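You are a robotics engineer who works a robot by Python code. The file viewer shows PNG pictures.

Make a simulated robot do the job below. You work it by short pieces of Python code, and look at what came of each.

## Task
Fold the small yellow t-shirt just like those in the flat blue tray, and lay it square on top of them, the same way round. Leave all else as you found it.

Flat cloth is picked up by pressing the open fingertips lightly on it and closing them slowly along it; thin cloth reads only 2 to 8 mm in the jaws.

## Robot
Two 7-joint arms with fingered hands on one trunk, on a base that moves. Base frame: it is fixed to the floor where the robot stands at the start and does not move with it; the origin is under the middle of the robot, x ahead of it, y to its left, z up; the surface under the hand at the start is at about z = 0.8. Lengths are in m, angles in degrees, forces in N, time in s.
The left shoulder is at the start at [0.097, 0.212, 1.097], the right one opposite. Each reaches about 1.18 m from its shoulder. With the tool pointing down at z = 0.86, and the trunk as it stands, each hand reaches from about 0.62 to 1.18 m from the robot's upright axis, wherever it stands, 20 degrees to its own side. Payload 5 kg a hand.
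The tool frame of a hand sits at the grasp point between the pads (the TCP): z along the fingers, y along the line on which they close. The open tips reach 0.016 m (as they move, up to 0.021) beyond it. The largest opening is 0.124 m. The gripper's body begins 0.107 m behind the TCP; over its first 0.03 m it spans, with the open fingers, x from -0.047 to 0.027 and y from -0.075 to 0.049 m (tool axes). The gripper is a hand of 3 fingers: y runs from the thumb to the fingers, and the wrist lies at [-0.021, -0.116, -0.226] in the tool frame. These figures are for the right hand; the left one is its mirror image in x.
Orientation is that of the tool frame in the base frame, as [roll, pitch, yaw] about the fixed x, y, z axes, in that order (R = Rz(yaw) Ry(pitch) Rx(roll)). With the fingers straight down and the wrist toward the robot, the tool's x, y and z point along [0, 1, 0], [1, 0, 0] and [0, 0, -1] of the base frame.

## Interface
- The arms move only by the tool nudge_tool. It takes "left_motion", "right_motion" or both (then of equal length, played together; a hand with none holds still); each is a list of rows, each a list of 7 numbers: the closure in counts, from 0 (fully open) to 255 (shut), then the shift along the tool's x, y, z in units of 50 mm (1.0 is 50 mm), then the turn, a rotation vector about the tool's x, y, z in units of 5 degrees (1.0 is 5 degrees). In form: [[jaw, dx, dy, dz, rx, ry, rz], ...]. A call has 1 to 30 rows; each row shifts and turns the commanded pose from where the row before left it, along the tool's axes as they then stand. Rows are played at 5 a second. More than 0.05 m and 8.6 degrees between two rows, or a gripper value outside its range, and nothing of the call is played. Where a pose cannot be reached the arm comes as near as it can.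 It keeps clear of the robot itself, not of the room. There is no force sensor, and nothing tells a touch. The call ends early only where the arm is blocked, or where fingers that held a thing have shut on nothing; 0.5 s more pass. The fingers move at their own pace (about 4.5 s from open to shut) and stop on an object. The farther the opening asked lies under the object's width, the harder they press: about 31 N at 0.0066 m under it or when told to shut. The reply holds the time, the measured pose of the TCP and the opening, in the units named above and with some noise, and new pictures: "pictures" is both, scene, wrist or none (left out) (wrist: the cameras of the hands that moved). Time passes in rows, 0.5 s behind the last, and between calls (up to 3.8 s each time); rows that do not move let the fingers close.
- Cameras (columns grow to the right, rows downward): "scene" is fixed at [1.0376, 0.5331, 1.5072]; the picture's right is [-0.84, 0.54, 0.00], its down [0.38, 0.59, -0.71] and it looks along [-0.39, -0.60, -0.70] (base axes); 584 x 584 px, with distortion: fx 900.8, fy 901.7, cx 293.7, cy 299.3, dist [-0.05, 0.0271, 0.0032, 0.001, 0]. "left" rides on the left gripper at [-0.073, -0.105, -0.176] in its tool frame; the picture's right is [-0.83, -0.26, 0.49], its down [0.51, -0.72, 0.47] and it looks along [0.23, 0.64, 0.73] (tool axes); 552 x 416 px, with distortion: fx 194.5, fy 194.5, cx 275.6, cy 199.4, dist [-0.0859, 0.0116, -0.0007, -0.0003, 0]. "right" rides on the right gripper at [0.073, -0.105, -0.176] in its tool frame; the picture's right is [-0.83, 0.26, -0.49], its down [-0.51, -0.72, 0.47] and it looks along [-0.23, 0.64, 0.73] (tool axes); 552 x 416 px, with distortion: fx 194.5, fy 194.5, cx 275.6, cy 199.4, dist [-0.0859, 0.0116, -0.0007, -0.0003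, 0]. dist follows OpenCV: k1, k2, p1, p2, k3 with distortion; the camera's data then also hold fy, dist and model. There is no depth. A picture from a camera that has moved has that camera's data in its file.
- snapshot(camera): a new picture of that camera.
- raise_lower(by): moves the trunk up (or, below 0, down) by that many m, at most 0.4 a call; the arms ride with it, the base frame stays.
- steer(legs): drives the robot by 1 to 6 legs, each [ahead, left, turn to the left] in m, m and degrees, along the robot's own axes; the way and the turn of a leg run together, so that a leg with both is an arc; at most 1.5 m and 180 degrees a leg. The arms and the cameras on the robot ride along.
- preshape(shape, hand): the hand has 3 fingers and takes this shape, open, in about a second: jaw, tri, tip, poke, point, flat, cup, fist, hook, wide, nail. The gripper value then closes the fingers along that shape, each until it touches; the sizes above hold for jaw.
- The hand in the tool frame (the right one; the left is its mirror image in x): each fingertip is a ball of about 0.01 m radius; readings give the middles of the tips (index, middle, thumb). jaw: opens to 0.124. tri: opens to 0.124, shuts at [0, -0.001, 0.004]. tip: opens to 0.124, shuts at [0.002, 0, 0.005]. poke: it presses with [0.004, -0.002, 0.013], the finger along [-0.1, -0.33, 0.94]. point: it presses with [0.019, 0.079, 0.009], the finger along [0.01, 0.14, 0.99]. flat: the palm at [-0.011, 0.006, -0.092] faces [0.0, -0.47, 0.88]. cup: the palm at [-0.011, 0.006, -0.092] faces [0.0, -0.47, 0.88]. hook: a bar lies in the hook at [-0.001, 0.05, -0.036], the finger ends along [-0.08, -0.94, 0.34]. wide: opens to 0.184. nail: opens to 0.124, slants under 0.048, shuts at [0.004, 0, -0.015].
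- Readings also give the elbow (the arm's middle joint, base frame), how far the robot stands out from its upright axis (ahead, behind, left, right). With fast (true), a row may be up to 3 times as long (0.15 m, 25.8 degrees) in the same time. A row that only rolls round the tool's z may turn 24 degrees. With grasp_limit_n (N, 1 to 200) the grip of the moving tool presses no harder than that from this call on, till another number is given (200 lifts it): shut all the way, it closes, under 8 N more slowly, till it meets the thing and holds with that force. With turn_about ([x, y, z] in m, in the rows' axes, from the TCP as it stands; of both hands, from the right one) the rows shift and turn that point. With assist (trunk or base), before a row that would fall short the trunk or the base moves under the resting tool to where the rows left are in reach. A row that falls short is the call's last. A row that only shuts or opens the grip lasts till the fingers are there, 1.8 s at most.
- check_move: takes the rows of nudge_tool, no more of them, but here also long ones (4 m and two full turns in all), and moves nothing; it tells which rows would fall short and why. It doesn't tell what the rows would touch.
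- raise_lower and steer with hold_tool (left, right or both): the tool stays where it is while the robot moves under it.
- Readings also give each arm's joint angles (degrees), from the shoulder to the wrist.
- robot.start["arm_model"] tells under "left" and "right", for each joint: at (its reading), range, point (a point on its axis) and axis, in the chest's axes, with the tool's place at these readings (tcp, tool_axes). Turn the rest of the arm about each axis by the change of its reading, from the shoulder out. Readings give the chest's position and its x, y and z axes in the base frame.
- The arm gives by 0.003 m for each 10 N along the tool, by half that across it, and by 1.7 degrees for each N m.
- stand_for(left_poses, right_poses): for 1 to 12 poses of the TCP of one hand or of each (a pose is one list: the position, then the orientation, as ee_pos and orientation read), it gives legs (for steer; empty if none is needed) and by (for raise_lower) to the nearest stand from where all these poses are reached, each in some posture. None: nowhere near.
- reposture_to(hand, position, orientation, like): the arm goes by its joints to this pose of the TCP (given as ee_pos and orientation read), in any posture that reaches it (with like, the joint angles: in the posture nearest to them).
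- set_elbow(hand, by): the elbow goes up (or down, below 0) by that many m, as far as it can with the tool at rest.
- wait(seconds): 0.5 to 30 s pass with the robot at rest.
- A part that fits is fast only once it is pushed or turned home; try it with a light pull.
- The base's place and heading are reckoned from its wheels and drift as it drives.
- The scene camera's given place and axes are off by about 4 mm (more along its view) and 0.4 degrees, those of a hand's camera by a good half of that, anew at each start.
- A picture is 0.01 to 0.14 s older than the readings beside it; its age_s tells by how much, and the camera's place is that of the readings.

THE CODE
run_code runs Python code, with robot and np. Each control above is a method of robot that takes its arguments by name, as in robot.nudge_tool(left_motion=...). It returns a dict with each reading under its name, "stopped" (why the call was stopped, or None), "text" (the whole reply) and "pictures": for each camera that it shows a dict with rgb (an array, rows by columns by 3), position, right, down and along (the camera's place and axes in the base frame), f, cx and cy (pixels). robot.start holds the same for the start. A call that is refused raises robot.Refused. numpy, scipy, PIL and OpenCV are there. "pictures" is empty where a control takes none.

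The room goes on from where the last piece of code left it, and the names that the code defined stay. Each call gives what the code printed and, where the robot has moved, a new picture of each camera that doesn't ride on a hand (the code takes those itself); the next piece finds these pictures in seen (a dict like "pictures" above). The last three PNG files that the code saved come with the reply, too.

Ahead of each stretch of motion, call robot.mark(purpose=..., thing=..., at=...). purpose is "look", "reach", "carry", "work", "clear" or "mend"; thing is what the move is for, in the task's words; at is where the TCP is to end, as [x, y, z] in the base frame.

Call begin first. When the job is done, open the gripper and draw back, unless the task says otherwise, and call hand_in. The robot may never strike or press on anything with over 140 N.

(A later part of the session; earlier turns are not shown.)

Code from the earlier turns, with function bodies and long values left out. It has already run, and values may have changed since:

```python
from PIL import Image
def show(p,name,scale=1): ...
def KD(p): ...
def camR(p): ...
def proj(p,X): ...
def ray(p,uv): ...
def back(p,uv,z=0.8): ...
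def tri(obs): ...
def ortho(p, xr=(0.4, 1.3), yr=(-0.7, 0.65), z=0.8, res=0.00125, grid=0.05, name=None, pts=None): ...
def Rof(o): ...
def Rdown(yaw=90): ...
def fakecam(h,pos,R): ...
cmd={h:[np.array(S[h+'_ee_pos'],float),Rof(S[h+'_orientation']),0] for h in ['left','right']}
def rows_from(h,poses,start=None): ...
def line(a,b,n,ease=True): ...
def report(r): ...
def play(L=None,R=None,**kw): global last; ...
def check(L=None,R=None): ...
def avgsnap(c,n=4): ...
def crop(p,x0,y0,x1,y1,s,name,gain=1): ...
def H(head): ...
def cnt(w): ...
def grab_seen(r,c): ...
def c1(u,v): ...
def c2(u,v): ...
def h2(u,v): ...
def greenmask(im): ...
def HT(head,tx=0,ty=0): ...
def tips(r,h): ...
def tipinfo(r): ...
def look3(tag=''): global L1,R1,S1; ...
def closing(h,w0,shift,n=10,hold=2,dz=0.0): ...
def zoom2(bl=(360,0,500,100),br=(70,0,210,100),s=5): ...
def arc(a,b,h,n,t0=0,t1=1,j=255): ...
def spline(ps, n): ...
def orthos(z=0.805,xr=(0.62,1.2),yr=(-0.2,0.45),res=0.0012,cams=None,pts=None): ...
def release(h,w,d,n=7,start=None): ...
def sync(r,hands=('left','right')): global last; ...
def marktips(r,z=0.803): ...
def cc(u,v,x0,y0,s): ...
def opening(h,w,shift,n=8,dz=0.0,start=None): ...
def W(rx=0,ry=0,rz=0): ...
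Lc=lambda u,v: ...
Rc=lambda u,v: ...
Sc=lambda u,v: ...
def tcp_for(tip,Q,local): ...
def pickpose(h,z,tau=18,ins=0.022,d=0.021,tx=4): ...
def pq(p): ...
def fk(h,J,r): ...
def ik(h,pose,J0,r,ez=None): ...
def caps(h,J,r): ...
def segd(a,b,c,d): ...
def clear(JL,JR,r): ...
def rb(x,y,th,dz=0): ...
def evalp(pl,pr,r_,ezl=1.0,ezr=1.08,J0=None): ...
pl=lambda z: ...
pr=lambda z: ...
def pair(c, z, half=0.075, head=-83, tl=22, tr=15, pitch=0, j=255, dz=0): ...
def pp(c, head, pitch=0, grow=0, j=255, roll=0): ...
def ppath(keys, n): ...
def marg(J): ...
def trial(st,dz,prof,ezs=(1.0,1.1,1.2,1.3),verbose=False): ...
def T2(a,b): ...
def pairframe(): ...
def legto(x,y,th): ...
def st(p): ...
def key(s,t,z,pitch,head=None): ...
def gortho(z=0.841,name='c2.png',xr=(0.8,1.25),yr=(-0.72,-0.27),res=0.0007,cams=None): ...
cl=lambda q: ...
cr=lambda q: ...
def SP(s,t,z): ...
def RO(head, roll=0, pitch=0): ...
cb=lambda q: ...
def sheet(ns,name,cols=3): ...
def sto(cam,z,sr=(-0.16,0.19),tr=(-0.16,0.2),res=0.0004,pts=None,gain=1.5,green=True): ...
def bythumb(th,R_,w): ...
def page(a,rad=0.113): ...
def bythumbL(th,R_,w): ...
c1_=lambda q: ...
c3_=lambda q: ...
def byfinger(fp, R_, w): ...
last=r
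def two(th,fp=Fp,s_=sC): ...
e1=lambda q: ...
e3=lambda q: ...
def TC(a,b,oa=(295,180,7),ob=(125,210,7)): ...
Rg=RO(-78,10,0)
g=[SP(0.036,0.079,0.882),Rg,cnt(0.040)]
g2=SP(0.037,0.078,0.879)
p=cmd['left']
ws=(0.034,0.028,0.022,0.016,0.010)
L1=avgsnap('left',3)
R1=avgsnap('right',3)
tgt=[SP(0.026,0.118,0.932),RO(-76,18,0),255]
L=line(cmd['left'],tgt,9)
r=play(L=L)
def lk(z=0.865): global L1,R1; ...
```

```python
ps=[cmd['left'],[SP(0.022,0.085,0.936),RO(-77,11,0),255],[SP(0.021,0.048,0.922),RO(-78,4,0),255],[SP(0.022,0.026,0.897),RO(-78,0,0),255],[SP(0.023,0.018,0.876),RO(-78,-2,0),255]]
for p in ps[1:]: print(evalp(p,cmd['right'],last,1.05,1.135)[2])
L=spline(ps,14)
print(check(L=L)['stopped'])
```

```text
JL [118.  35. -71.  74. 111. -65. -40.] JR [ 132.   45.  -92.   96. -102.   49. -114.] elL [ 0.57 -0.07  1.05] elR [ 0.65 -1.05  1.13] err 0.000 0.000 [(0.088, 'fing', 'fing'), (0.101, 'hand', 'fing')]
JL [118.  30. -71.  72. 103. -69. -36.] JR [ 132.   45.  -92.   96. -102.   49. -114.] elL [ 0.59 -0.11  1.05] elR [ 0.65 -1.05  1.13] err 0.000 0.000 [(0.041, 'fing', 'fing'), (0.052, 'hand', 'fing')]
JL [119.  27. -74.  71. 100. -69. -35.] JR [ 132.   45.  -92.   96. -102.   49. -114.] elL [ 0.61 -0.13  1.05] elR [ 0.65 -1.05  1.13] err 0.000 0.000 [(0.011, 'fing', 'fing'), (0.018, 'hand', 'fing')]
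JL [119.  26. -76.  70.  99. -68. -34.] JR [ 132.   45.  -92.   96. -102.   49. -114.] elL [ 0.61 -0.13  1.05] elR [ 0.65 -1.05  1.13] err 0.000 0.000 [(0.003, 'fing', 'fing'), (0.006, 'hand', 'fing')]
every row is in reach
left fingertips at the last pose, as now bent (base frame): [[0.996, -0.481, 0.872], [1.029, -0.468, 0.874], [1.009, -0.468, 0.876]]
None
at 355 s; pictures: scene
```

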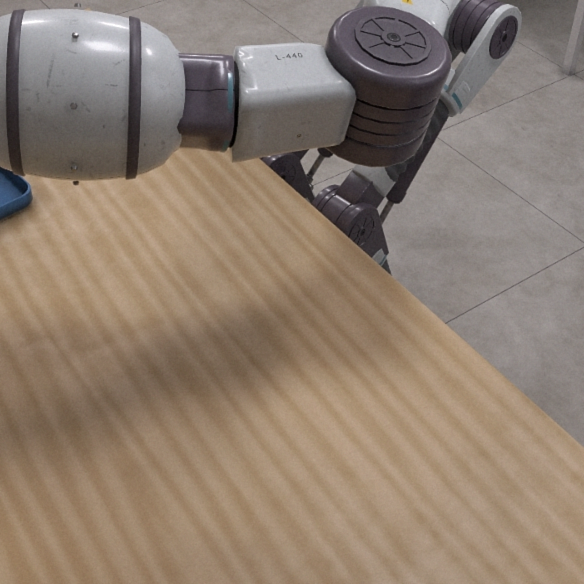

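```python
ps=[cmd['left'],[SP(0.022,0.085,0.936),RO(-77,12,0),255],[SP(0.021,0.048,0.922),RO(-78,7,0),255],[SP(0.022,0.027,0.897),RO(-78,4,0),255],[SP(0.023,0.019,0.876),RO(-78,3,0),255]]
n=14
L=spline(ps,n)
R=[page(116+10*min(1,i/9),0.12) for i in range(1,n+1)]
for i in (5,8,11,13): print(evalp(L[i],R[i],last,1.05,1.135)[2])
robot.mark(purpose='mend',thing='small yellow t-shirt',at=[float(x) for x in ps[-1][0]])
r=play(L=L,R=R)
if r['stopped']: sync(r)
lk();tipinfo(r)
```

```text
JL [118.  33. -71.  73. 109. -66. -39.] JR [ 133.   47.  -94.   98. -102.   46. -113.] elL [ 0.58 -0.08  1.05] elR [ 0.64 -1.07  1.13] err 0.000 0.000 [(0.081, 'fing', 'fing'), (0.094, 'hand', 'fing')]
JL [119.  30. -73.  72. 105. -66. -37.] JR [ 133.   48.  -95.   98. -102.   45. -113.] elL [ 0.59 -0.11  1.05] elR [ 0.63 -1.07  1.13] err 0.000 0.000 [(0.052, 'fing', 'fing'), (0.062, 'hand', 'fing')]
JL [119.  28. -76.  71. 104. -65. -37.] JR [ 133.   48.  -95.   98. -102.   45. -113.] elL [ 0.6  -0.12  1.05] elR [ 0.63 -1.07  1.13] err 0.000 0.000 [(0.031, 'fing', 'fing'), (0.038, 'hand', 'fing')]
JL [119.  28. -78.  71. 105. -64. -37.] JR [ 133.   48.  -95.   98. -102.   45. -113.] elL [ 0.6  -0.12  1.05] elR [ 0.63 -1.07  1.13] err 0.000 0.000 [(0.026, 'fing', 'fing'), (0.032, 'hand', 'fing')]
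left [1.0117, -0.4676, 0.8771] [176.8, 0.7, 22.6] w 0.0 err mm [0.5 0.5 1.1] J [122.3, 28.2, -83.9, 70.9, 109.8, -60.4, -38.0] elb [0.603, -0.117, 1.0729]
right [0.9999, -0.5693, 0.9577] [179.1, -30.6, 98.3] w 0.0056 err mm [ 0.  -0.6  0.6] J [130.7, 48.2, -91.4, 98.4, -102.9, 46.9, -113.4] elb [0.6359, -1.072, 1.124]
t 358.5 stopped None chest [0.206, -0.5795, 1.1065] base [0.127, -0.5888, 7.6]
   left tool [[-0.0191, 0.0062, 0.0055], [0.0161, 0.0063, 0.0031], [-0.0007, -0.0022, 0.0011]] z [0.8722 0.8742 0.8759]
   right tool [[0.0084, 0.0093, 0.0048], [-0.0162, 0.0116, 0.0041], [-0.0001, -0.0088, 0.0013]] z [0.958  0.9461 0.9564]
at 359 s; pictures: scene, l.png, r.png, o.png
```

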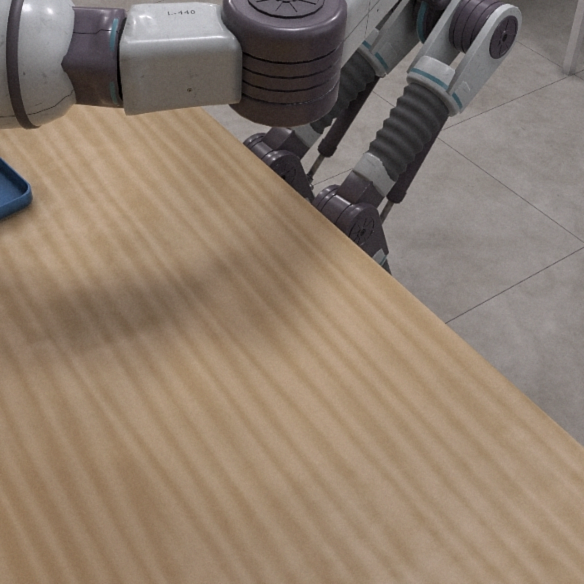

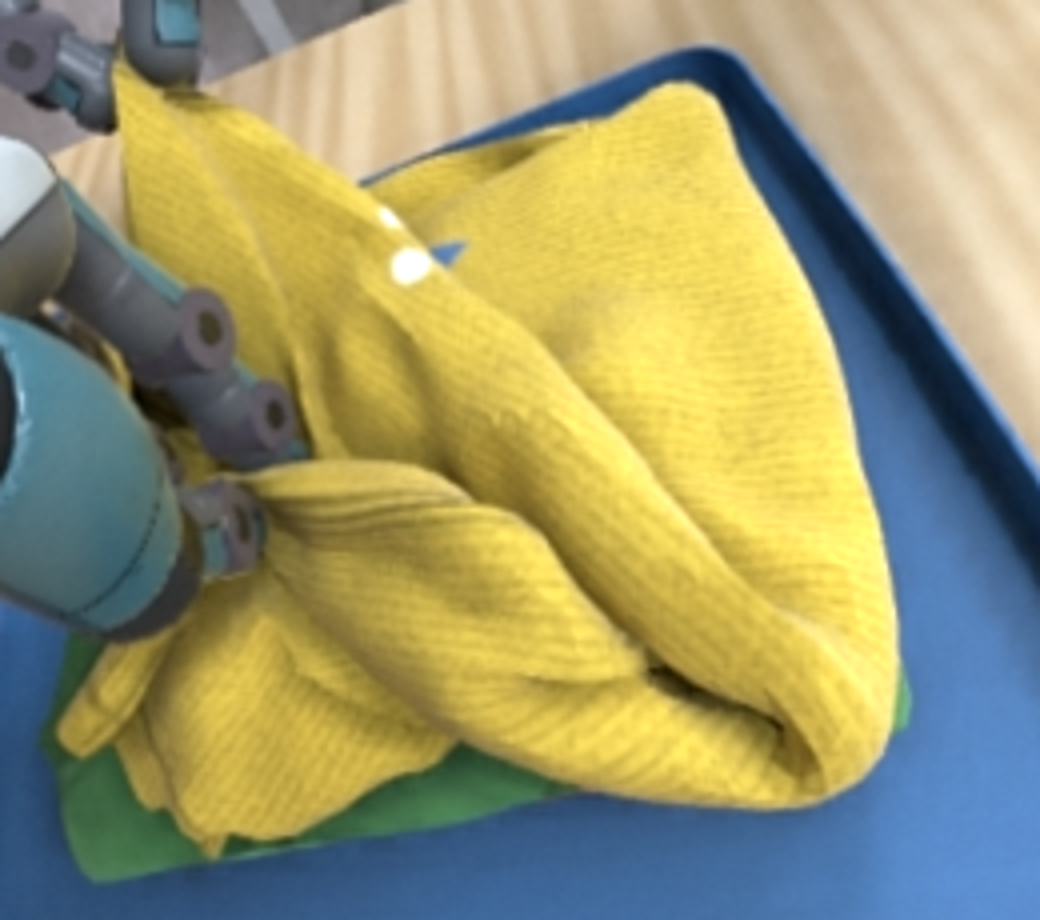

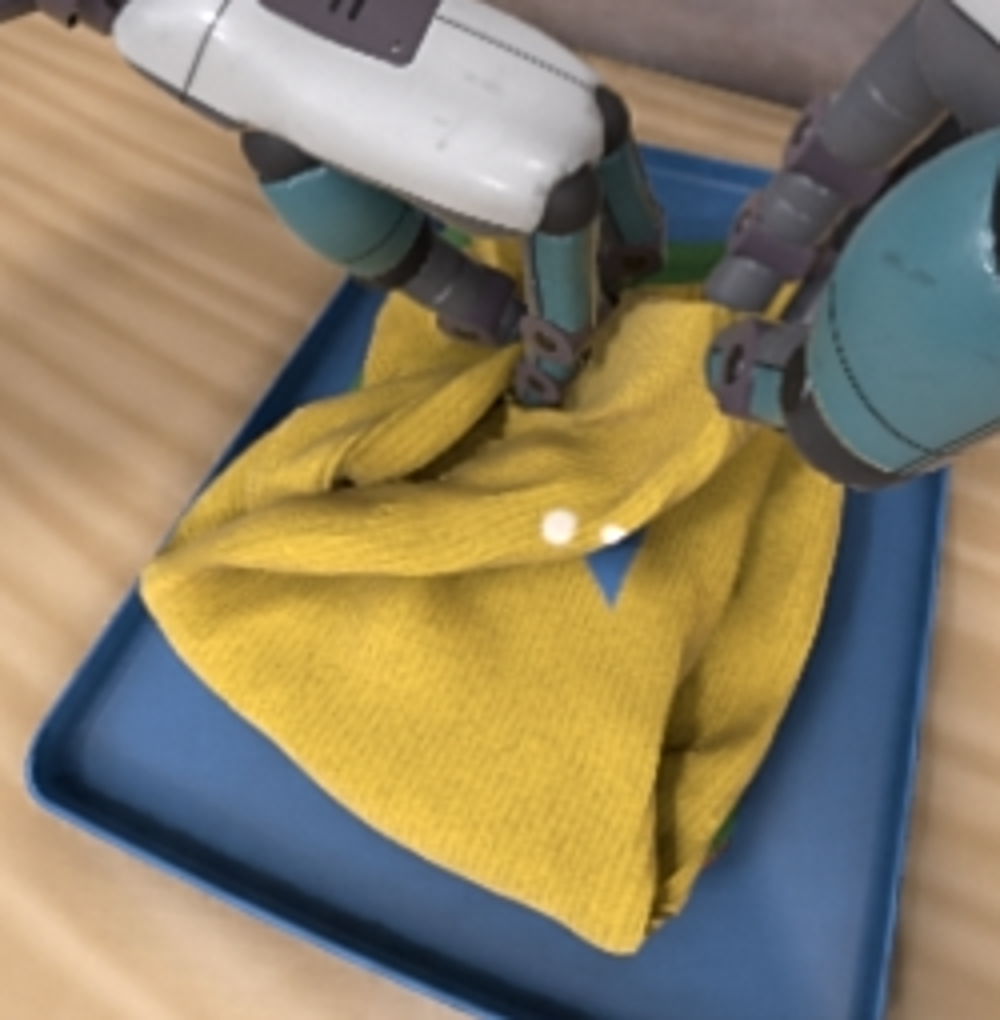

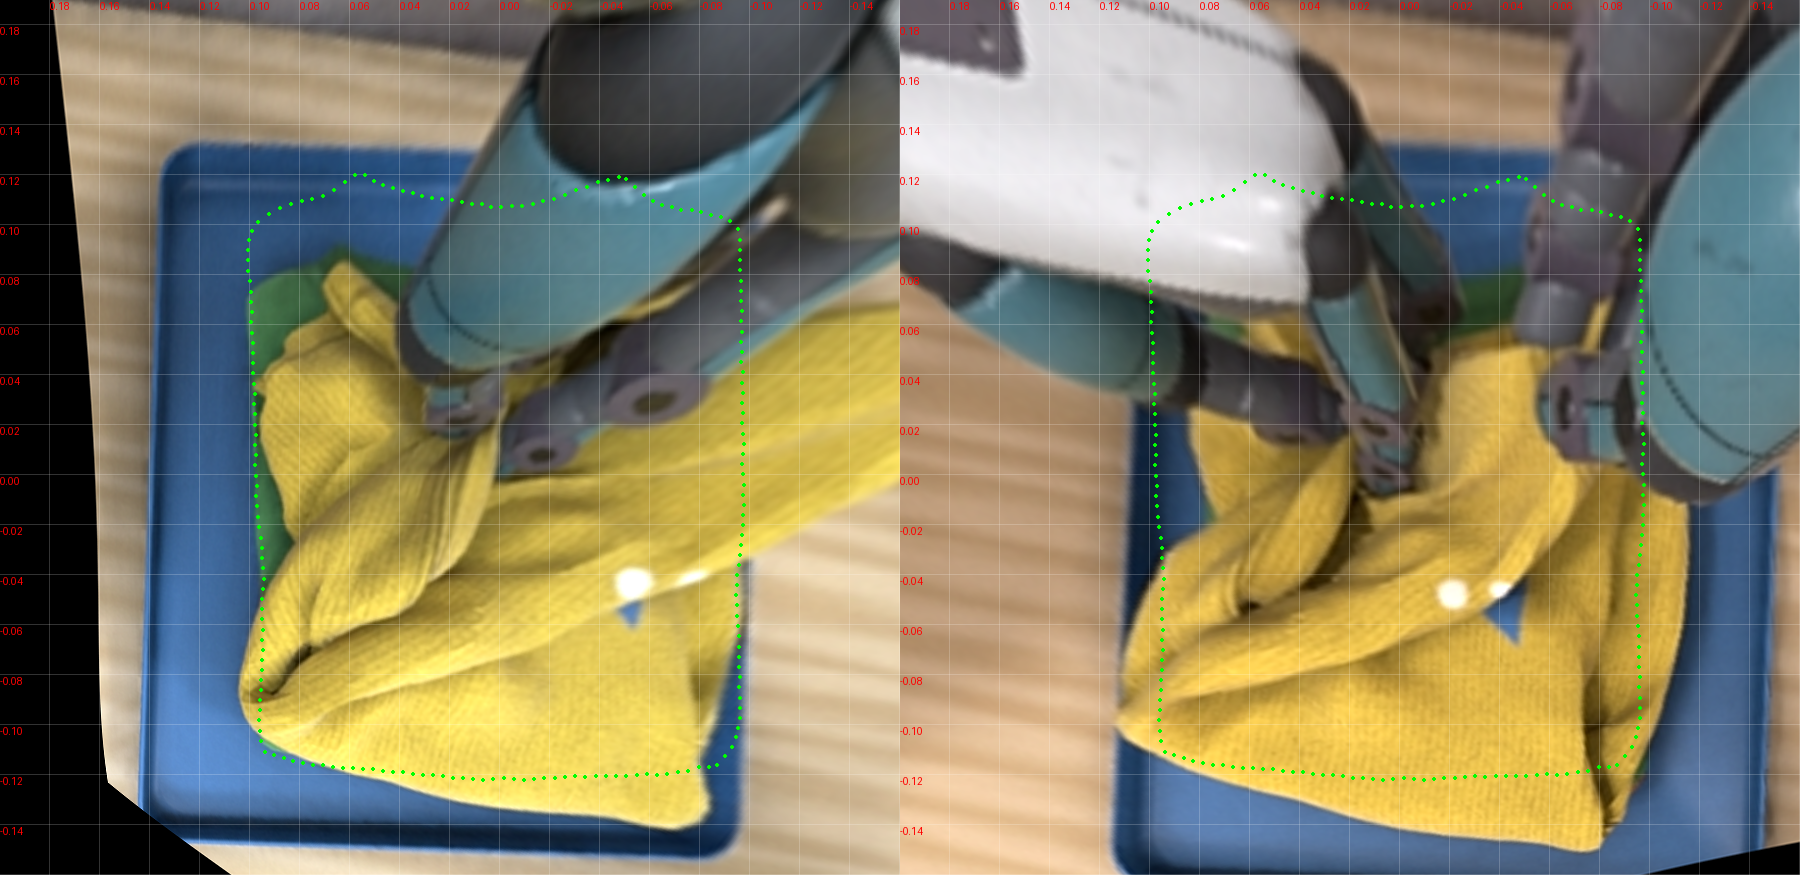

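```python
Rl=RO(-78,3,0)
e=[SP(0.010,0.018,0.871),Rl,255]
up=[SP(0.014,0.026,0.915),RO(-78,6,0),cnt(0.026)]
out=[SP(0.02,0.10,0.96),RO(-76,14,0),cnt(0.026)]
robot.mark(purpose='clear',thing='small yellow t-shirt',at=[float(x) for x in out[0]])
L=line(cmd['left'],e,4)+[[e[0],Rl,cnt(w)] for w in (0.01,0.018,0.026,0.026,0.026)]
L+=spline([[e[0],Rl,cnt(0.026)],up,out],12)
for i in (3,12,14): print(evalp(L[i],cmd['right'],last,1.07,1.125)[2])
r=play(L=L)
if r['stopped']: sync(r,hands=('left',))
lk();tipinfo(r)
```

```text
JL [122.  29. -84.  74. 109. -59. -36.] JR [ 131.   48.  -92.   98. -103.   46. -113.] elL [ 0.6  -0.11  1.07] elR [ 0.64 -1.07  1.12] err 0.000 0.000 [(0.019, 'fing', 'fing'), (0.026, 'hand', 'fing')]
JL [122.  30. -79.  74. 109. -62. -36.] JR [ 131.   48.  -92.   98. -103.   46. -113.] elL [ 0.59 -0.1   1.07] elR [ 0.64 -1.07  1.12] err 0.000 0.000 [(0.036, 'fing', 'fing'), (0.046, 'hand', 'fing')]
JL [121.  31. -77.  74. 110. -63. -37.] JR [ 131.   48.  -92.   98. -103.   46. -113.] elL [ 0.59 -0.09  1.07] elR [ 0.64 -1.07  1.12] err 0.000 0.000 [(0.054, 'fing', 'fing'), (0.069, 'hand', 'fing')]
left [0.9937, -0.3881, 0.9604] [166.3, 3.4, 24.0] w 0.0266 err mm [0.3 0.9 0.4] J [122.2, 37.9, -76.5, 74.3, 119.2, -62.1, -42.3] elb [0.5551, -0.051, 1.0771]
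right [1.0, -0.5693, 0.9576] [179.1, -30.6, 98.3] w 0.0056 err mm [ 0.1 -0.6  0.5] J [130.8, 48.2, -91.3, 98.5, -102.9, 47.0, -113.4] elb [0.636, -1.0722, 1.1219]
t 364.1 stopped None chest [0.2065, -0.5795, 1.105] base [0.127, -0.5888, 7.6]
   left tool [[-0.0093, 0.0232, 0.0051], [0.0159, 0.0225, 0.005], [0.0, -0.0226, 0.003]] z [0.9615 0.9599 0.9521]
   right tool [[0.0084, 0.0093, 0.0048], [-0.0162, 0.0116, 0.0041], [-0.0001, -0.0088, 0.0013]] z [0.9579 0.946  0.9563]
at 364 s; pictures: scene, l.png, r.png, o.png
```

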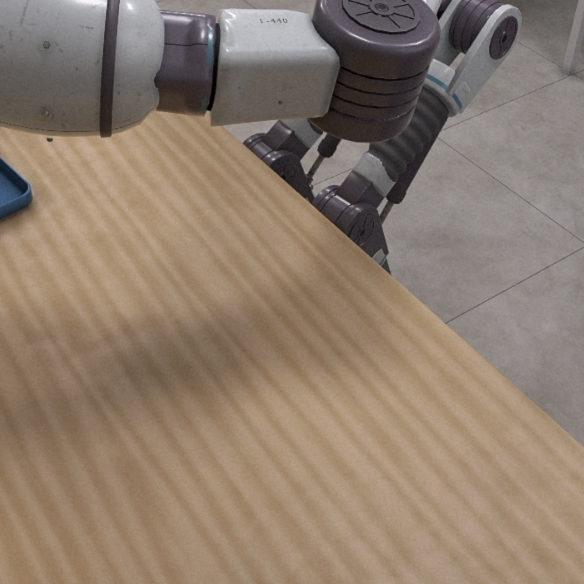

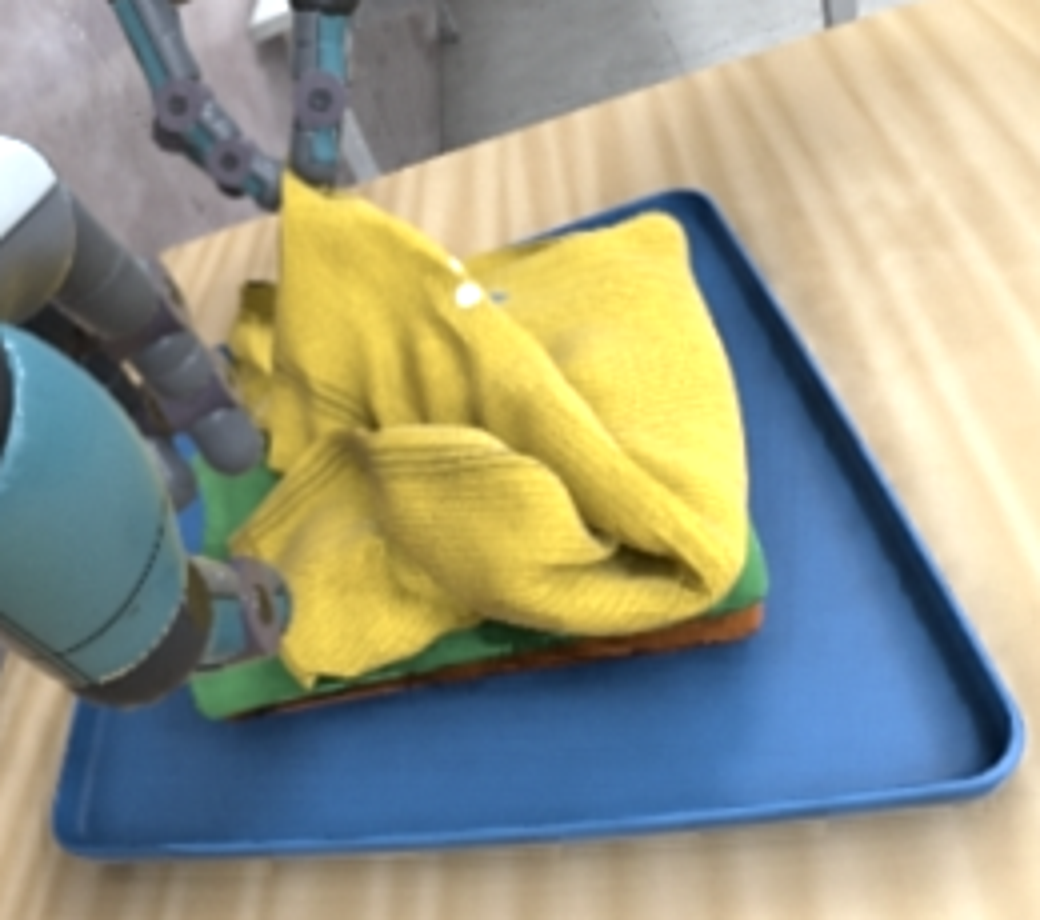

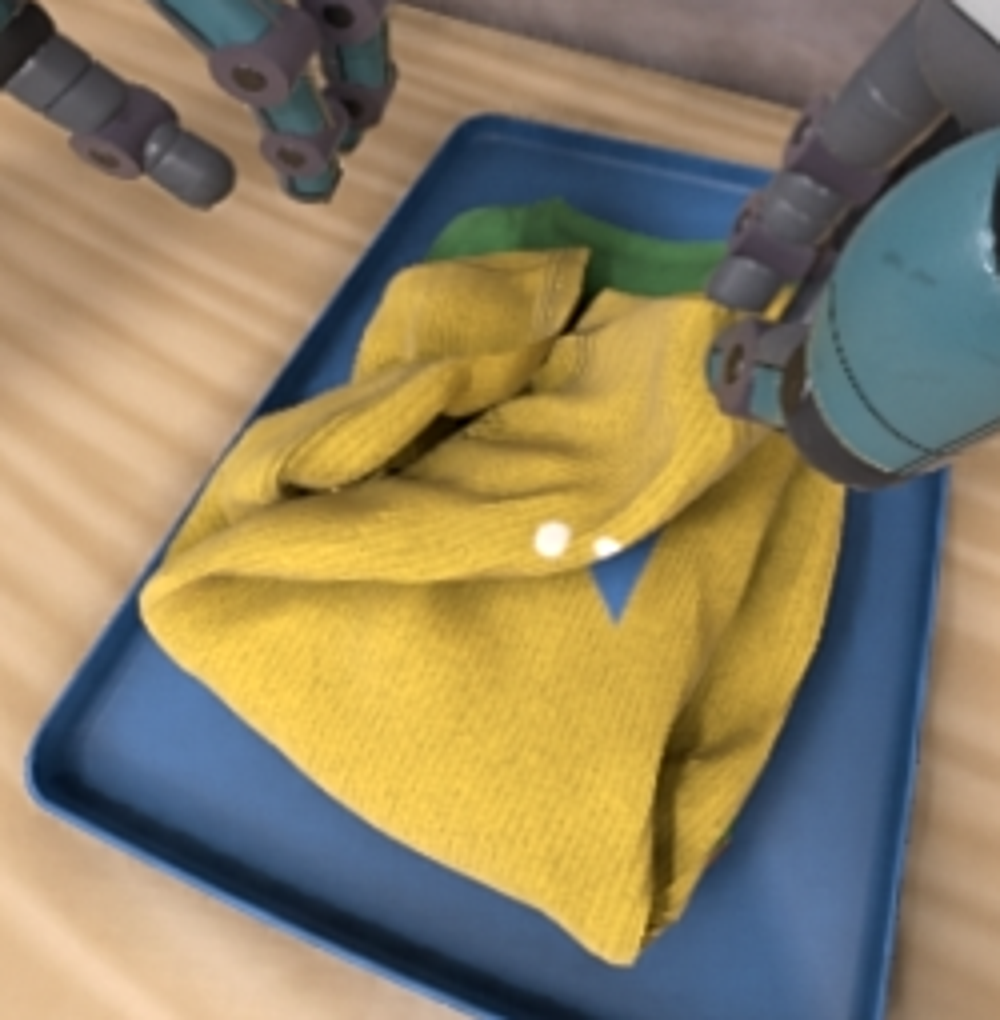

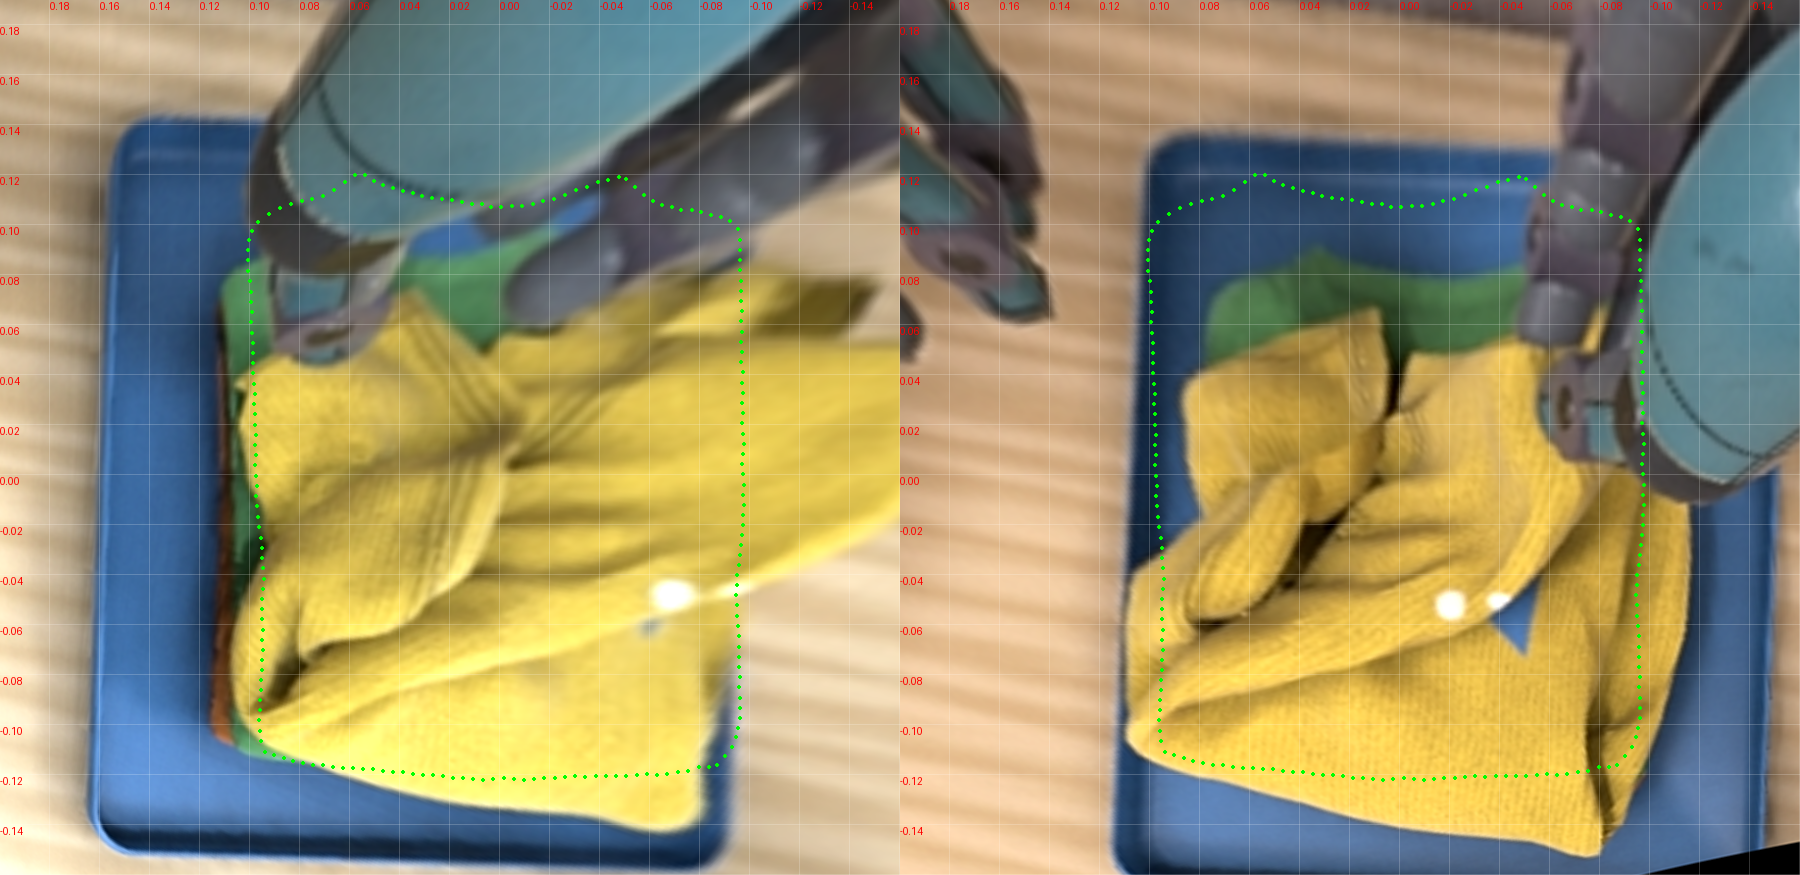

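```python
side=[SP(-0.03,0.21,0.97),RO(-70,14,0),cnt(0.026)]
n=26
Lp=line(cmd['left'],side,12); L=Lp+[Lp[-1]]*(n-12)
endR=[SP(0.096,0.070,0.872),RO(5,0,-5),255]
ps=[cmd['right'],page(105,0.12),page(85,0.12),page(65,0.12),page(45,0.118),[SP(0.093,0.068,0.908),RO(5,-4,-4),255],endR]
print([np.r_[st(p[0]),p[0][2]].round(3) for p in ps])
R=spline(ps,n)
for i in (3,7,11,15,20,25): print(evalp(L[i],R[i],last,1.08,1.13)[2])
print(check(L=L,R=R)['stopped'])
```

```text
[array([-0.006, -0.078,  0.957]), array([ 0.015, -0.045,  0.976]), array([ 0.038, -0.01 ,  0.98 ]), array([0.06 , 0.023, 0.969]), array([0.079, 0.051, 0.943]), array([0.093, 0.068, 0.908]), array([0.096, 0.07 , 0.872])]
JL [123.  42. -77.  78. 119. -61. -41.] JR [ 132.   45.  -90.   96. -103.   51. -115.] elL [ 0.53 -0.02  1.08] elR [ 0.65 -1.05  1.13] err 0.000 0.000 [(0.136, 'fing', 'fing'), (0.153, 'hand', 'fing')]
JL [122.  48. -76.  83. 119. -61. -39.] JR [ 131.   39.  -87.   91. -104.   56. -118.] elL [0.49 0.01 1.08] elR [ 0.68 -1.    1.13] err 0.000 0.000 [(0.153, 'fing', 'fing'), (0.167, 'hand', 'fing')]
JL [122.  52. -76.  86. 120. -62. -38.] JR [ 130.   31.  -86.   84. -106.   61. -121.] elL [0.47 0.03 1.08] elR [ 0.7  -0.95  1.13] err 0.000 0.000 [(0.158, 'fing', 'fing'), (0.161, 'fing', 'cam')]
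JL [122.  52. -76.  86. 120. -62. -38.] JR [ 130.   24.  -88.   77. -107.   63. -125.] elL [0.47 0.03 1.08] elR [ 0.72 -0.89  1.13] err 0.000 0.000 [(0.102, 'fing', 'cam'), (0.106, 'hand', 'cam')]
JL [122.  52. -76.  86. 120. -62. -38.] JR [ 131.   17.  -93.   69. -107.   64. -130.] elL [0.47 0.03 1.08] elR [ 0.73 -0.83  1.13] err 0.000 0.000 [(0.039, 'fing', 'cam'), (0.047, 'hand', 'cam')]
JL [122.  52. -76.  86. 120. -62. -38.] JR [ 131.   15.  -97.   66. -107.   64. -130.] elL [0.47 0.03 1.08] elR [ 0.73 -0.81  1.13] err 0.000 0.000 [(0.016, 'fing', 'cam'), (0.026, 'hand', 'cam')]
every row is in reach
left fingertips at the last pose, as now bent (base frame): [[0.928, -0.315, 0.972], [0.949, -0.301, 0.969], [0.913, -0.271, 0.962]]
right fingertips at the last pose, as now bent (base frame): [[1.08, -0.394, 0.867], [1.088, -0.417, 0.868], [1.064, -0.406, 0.872]]
None
at 364 s; pictures: scene
```

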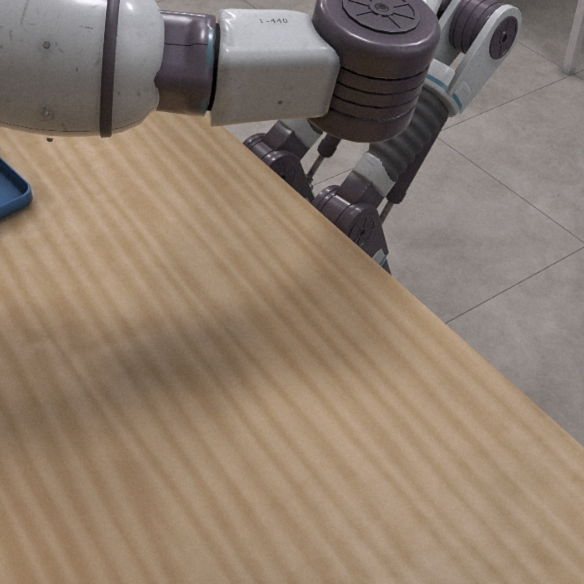

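```python
side=[SP(-0.03,0.25,0.94),RO(-70,14,0),cnt(0.026)]
n=18
Lp=line(cmd['left'],side,13); L=Lp+[Lp[-1]]*(n-13)
ps=[cmd['right'],page(105,0.12),page(85,0.12),page(65,0.12),page(45,0.118)]
R=spline(ps,n)
print(evalp(side,endR,last,1.08,1.13)[2])
robot.mark(purpose='mend',thing='small yellow t-shirt',at=[float(x) for x in ps[-1][0]])
r=play(L=L,R=R)
if r['stopped']: sync(r)
lk();tipinfo(r)
```

```text
JL [122.  55. -80.  85. 124. -61. -44.] JR [ 131.   15.  -97.   66. -107.   64. -130.] elL [0.45 0.04 1.08] elR [ 0.73 -0.81  1.13] err 0.000 0.000 [(0.061, 'fing', 'cam'), (0.071, 'hand', 'cam')]
left [0.9174, -0.2505, 0.9407] [166.5, 4.7, 30.0] w 0.0266 err mm [0.5 0.2 0.7] J [119.1, 54.6, -75.6, 84.8, 121.3, -61.8, -42.7] elb [0.4471, 0.039, 1.0678]
right [1.0595, -0.4264, 0.9445] [-178.2, -11.0, 103.1] w 0.0056 err mm [-0.5  0.5  1.1] J [134.6, 22.8, -95.8, 75.6, -102.9, 59.3, -123.7] elb [0.717, -0.8791, 1.1609]
t 368.2 stopped None chest [0.2066, -0.5794, 1.1062] base [0.127, -0.5888, 7.6]
   left tool [[-0.0093, 0.0232, 0.0051], [0.0159, 0.0225, 0.005], [0.0, -0.0226, 0.003]] z [0.9419 0.9398 0.9325]
   right tool [[0.0084, 0.0093, 0.0048], [-0.0162, 0.0116, 0.0041], [-0.0001, -0.0088, 0.0013]] z [0.9411 0.937  0.9435]
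at 368 s; pictures: scene, l.png, r.png, o.png
```

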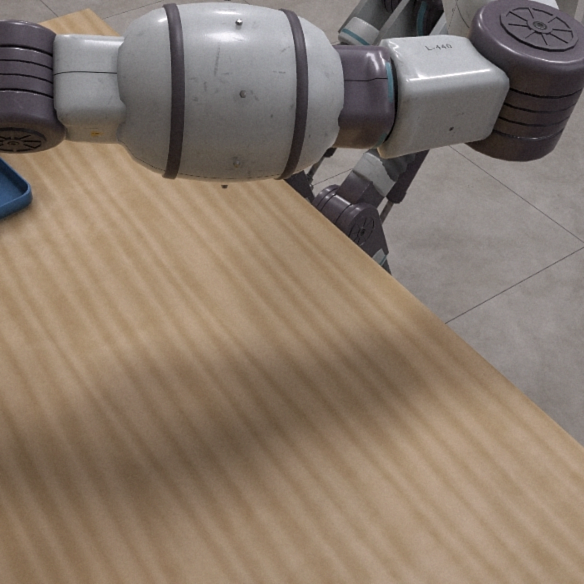

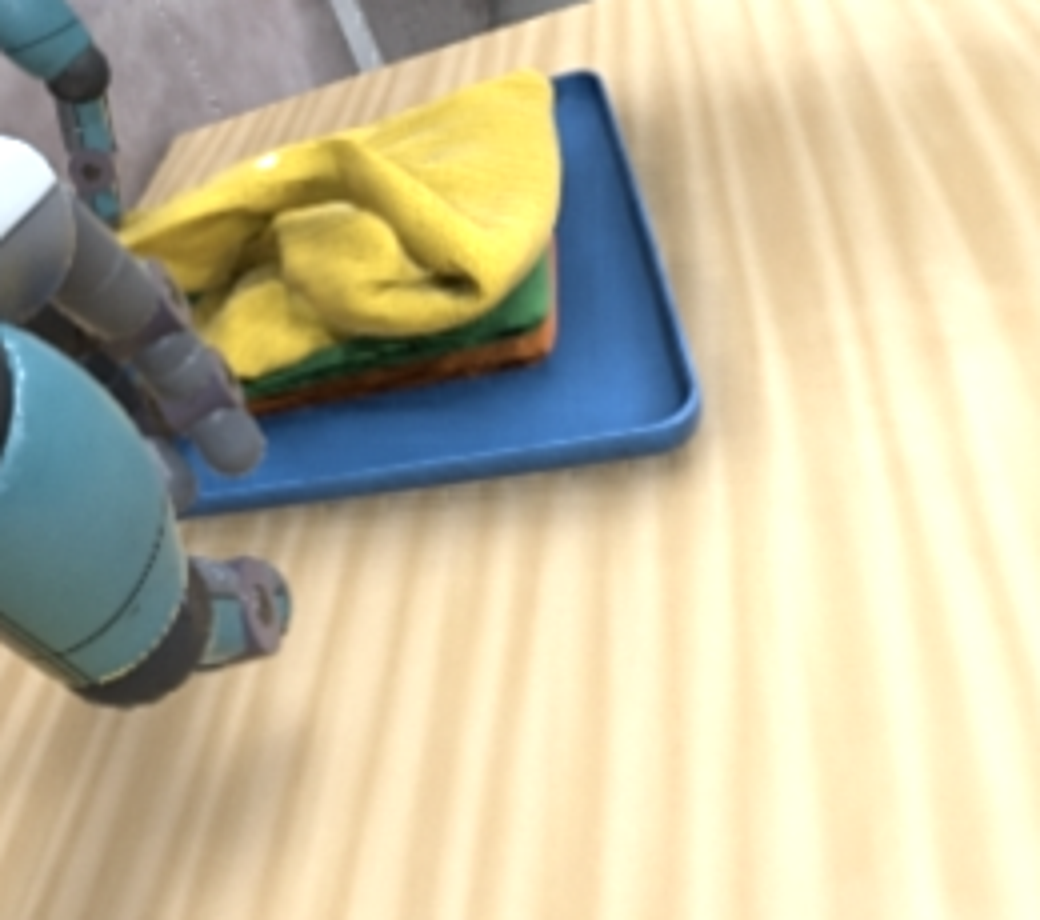

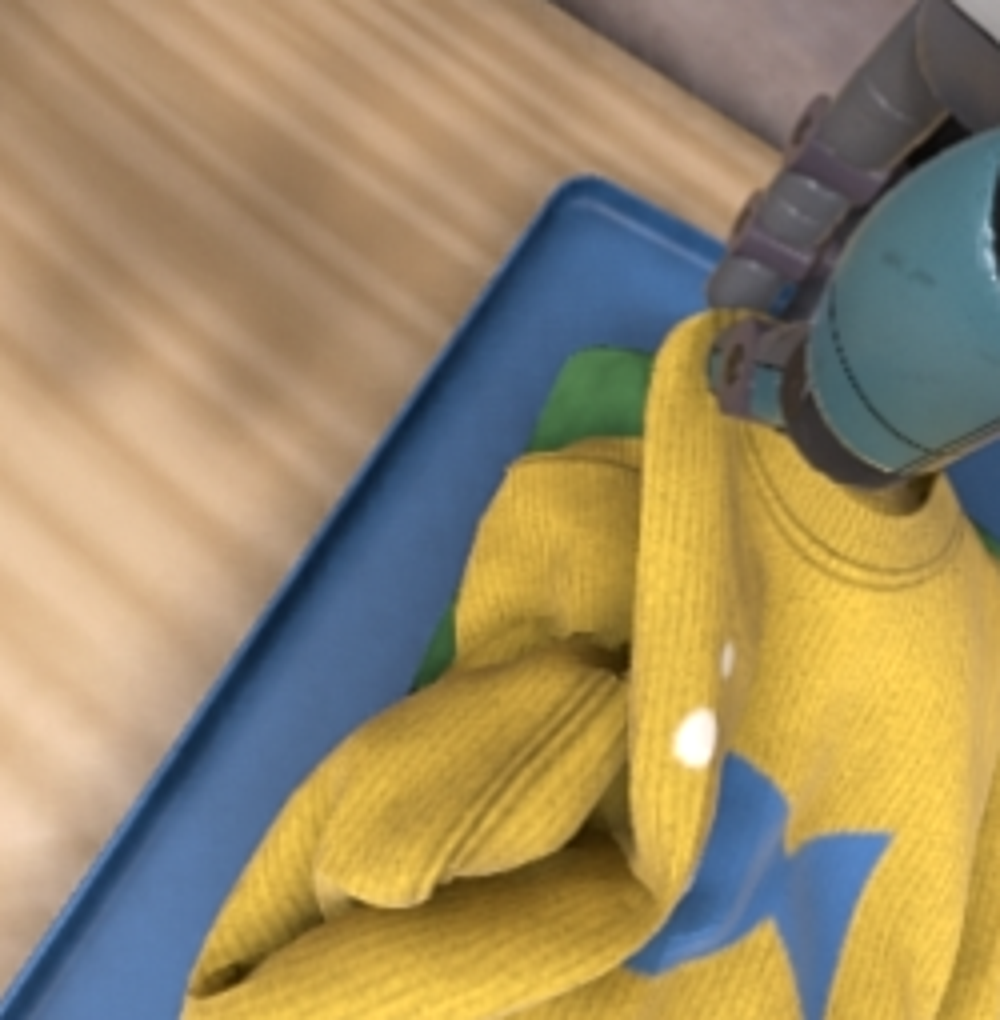

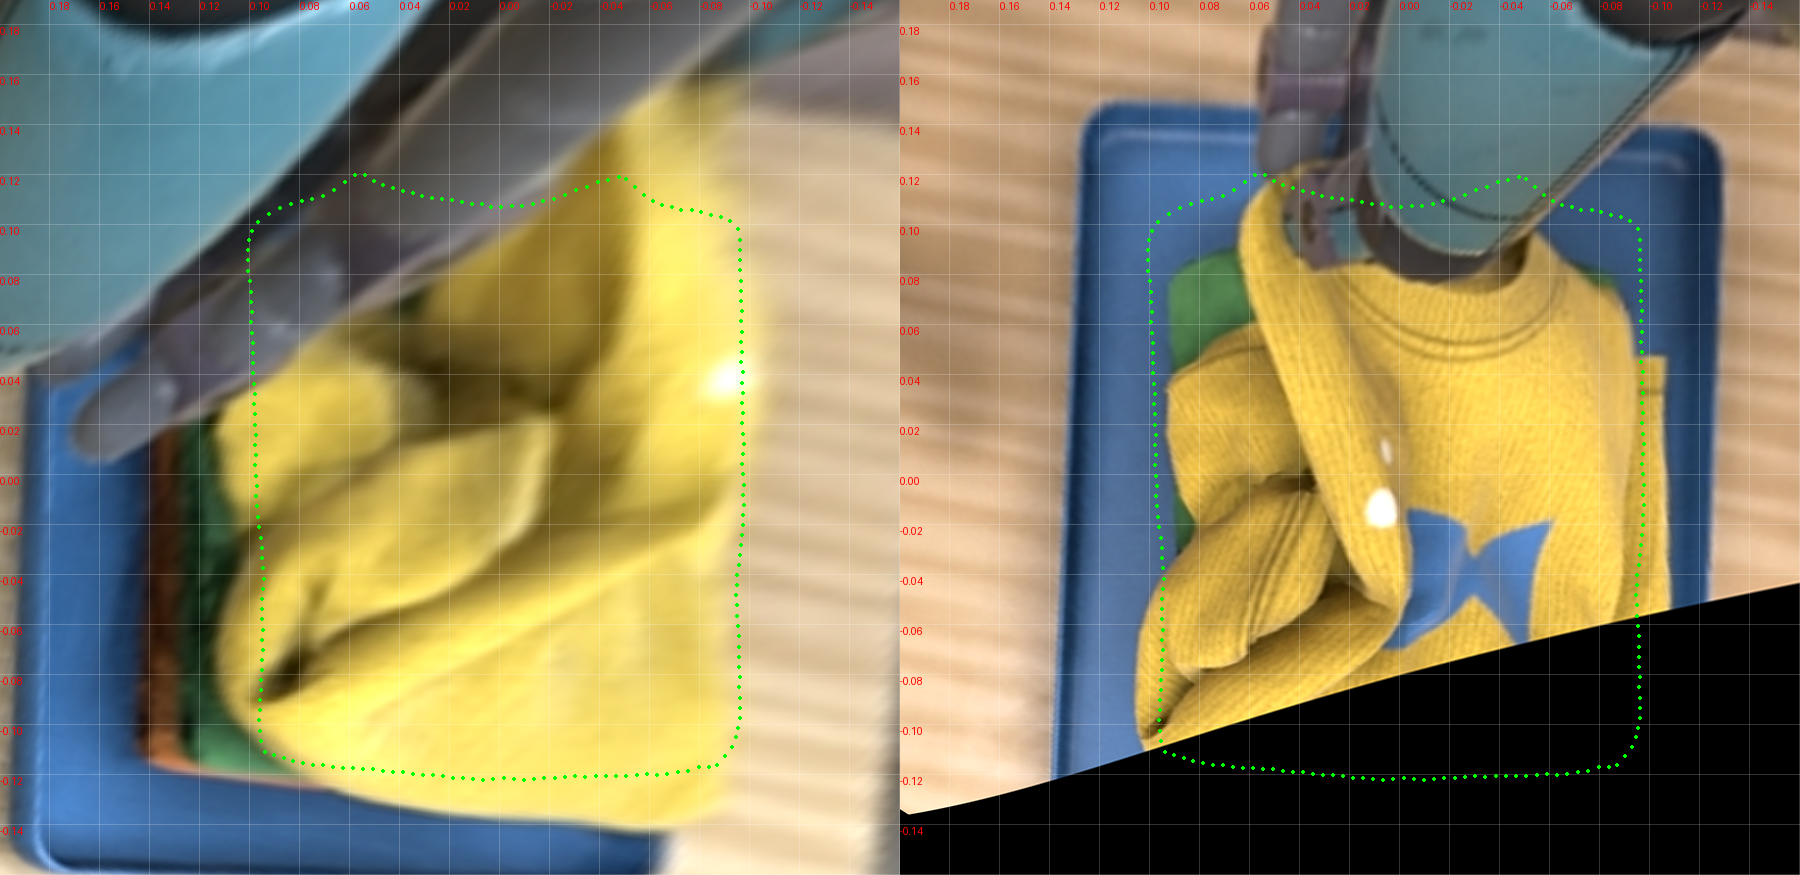

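```python
tgt=[SP(0.116,0.078,0.955),RO(5,-6,-4),255]
print(evalp(cmd['left'],tgt,last,1.07,1.16)[2])
robot.mark(purpose='mend',thing='small yellow t-shirt',at=[float(x) for x in tgt[0]])
r=play(R=line(cmd['right'],tgt,8))
if r['stopped']: sync(r)
def lk2(z=0.865):
    global L1,R1
    L1=avgsnap('left',3);R1=avgsnap('right',3)
    crop(L1,220,90,420,260,5,'l.png',gain=1.3)
    show(R1,'r.png',2)
    A=sto(L1,z,gain=1.3);B=sto(R1,z,gain=1.5)
    Image.fromarray(np.hstack([A,B])).save('o.png')
lk2();tipinfo(r)
```

```text
JL [120.  55. -76.  85. 122. -62. -43.] JR [ 134.   14.  -94.   62. -101.   63. -134.] elL [0.45 0.04 1.07] elR [ 0.73 -0.81  1.16] err 0.000 0.000 [(0.12, 'fing', 'cam'), (0.123, 'hand', 'cam')]
left [0.9173, -0.2505, 0.9407] [166.5, 4.7, 30.0] w 0.0266 err mm [0.4 0.2 0.7] J [119.1, 54.6, -75.6, 84.8, 121.3, -61.8, -42.7] elb [0.4471, 0.039, 1.0678]
right [1.0911, -0.393, 0.9554] [-176.8, -6.4, 105.4] w 0.0056 err mm [-0.7  0.2  0.4] J [134.9, 14.3, -95.3, 62.4, -99.5, 62.3, -133.7] elb [0.7238, -0.808, 1.1673]
t 370.3 stopped None chest [0.2065, -0.5794, 1.1062] base [0.127, -0.5888, 7.6]
   left tool [[-0.0093, 0.0232, 0.0051], [0.0159, 0.0225, 0.005], [0.0, -0.0226, 0.003]] z [0.9419 0.9398 0.9325]
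   right tool [[0.0084, 0.0093, 0.0048], [-0.0162, 0.0116, 0.0041], [-0.0001, -0.0088, 0.0013]] z [0.9511 0.9489 0.9546]
at 371 s; pictures: scene, l.png, r.png, o.png
```

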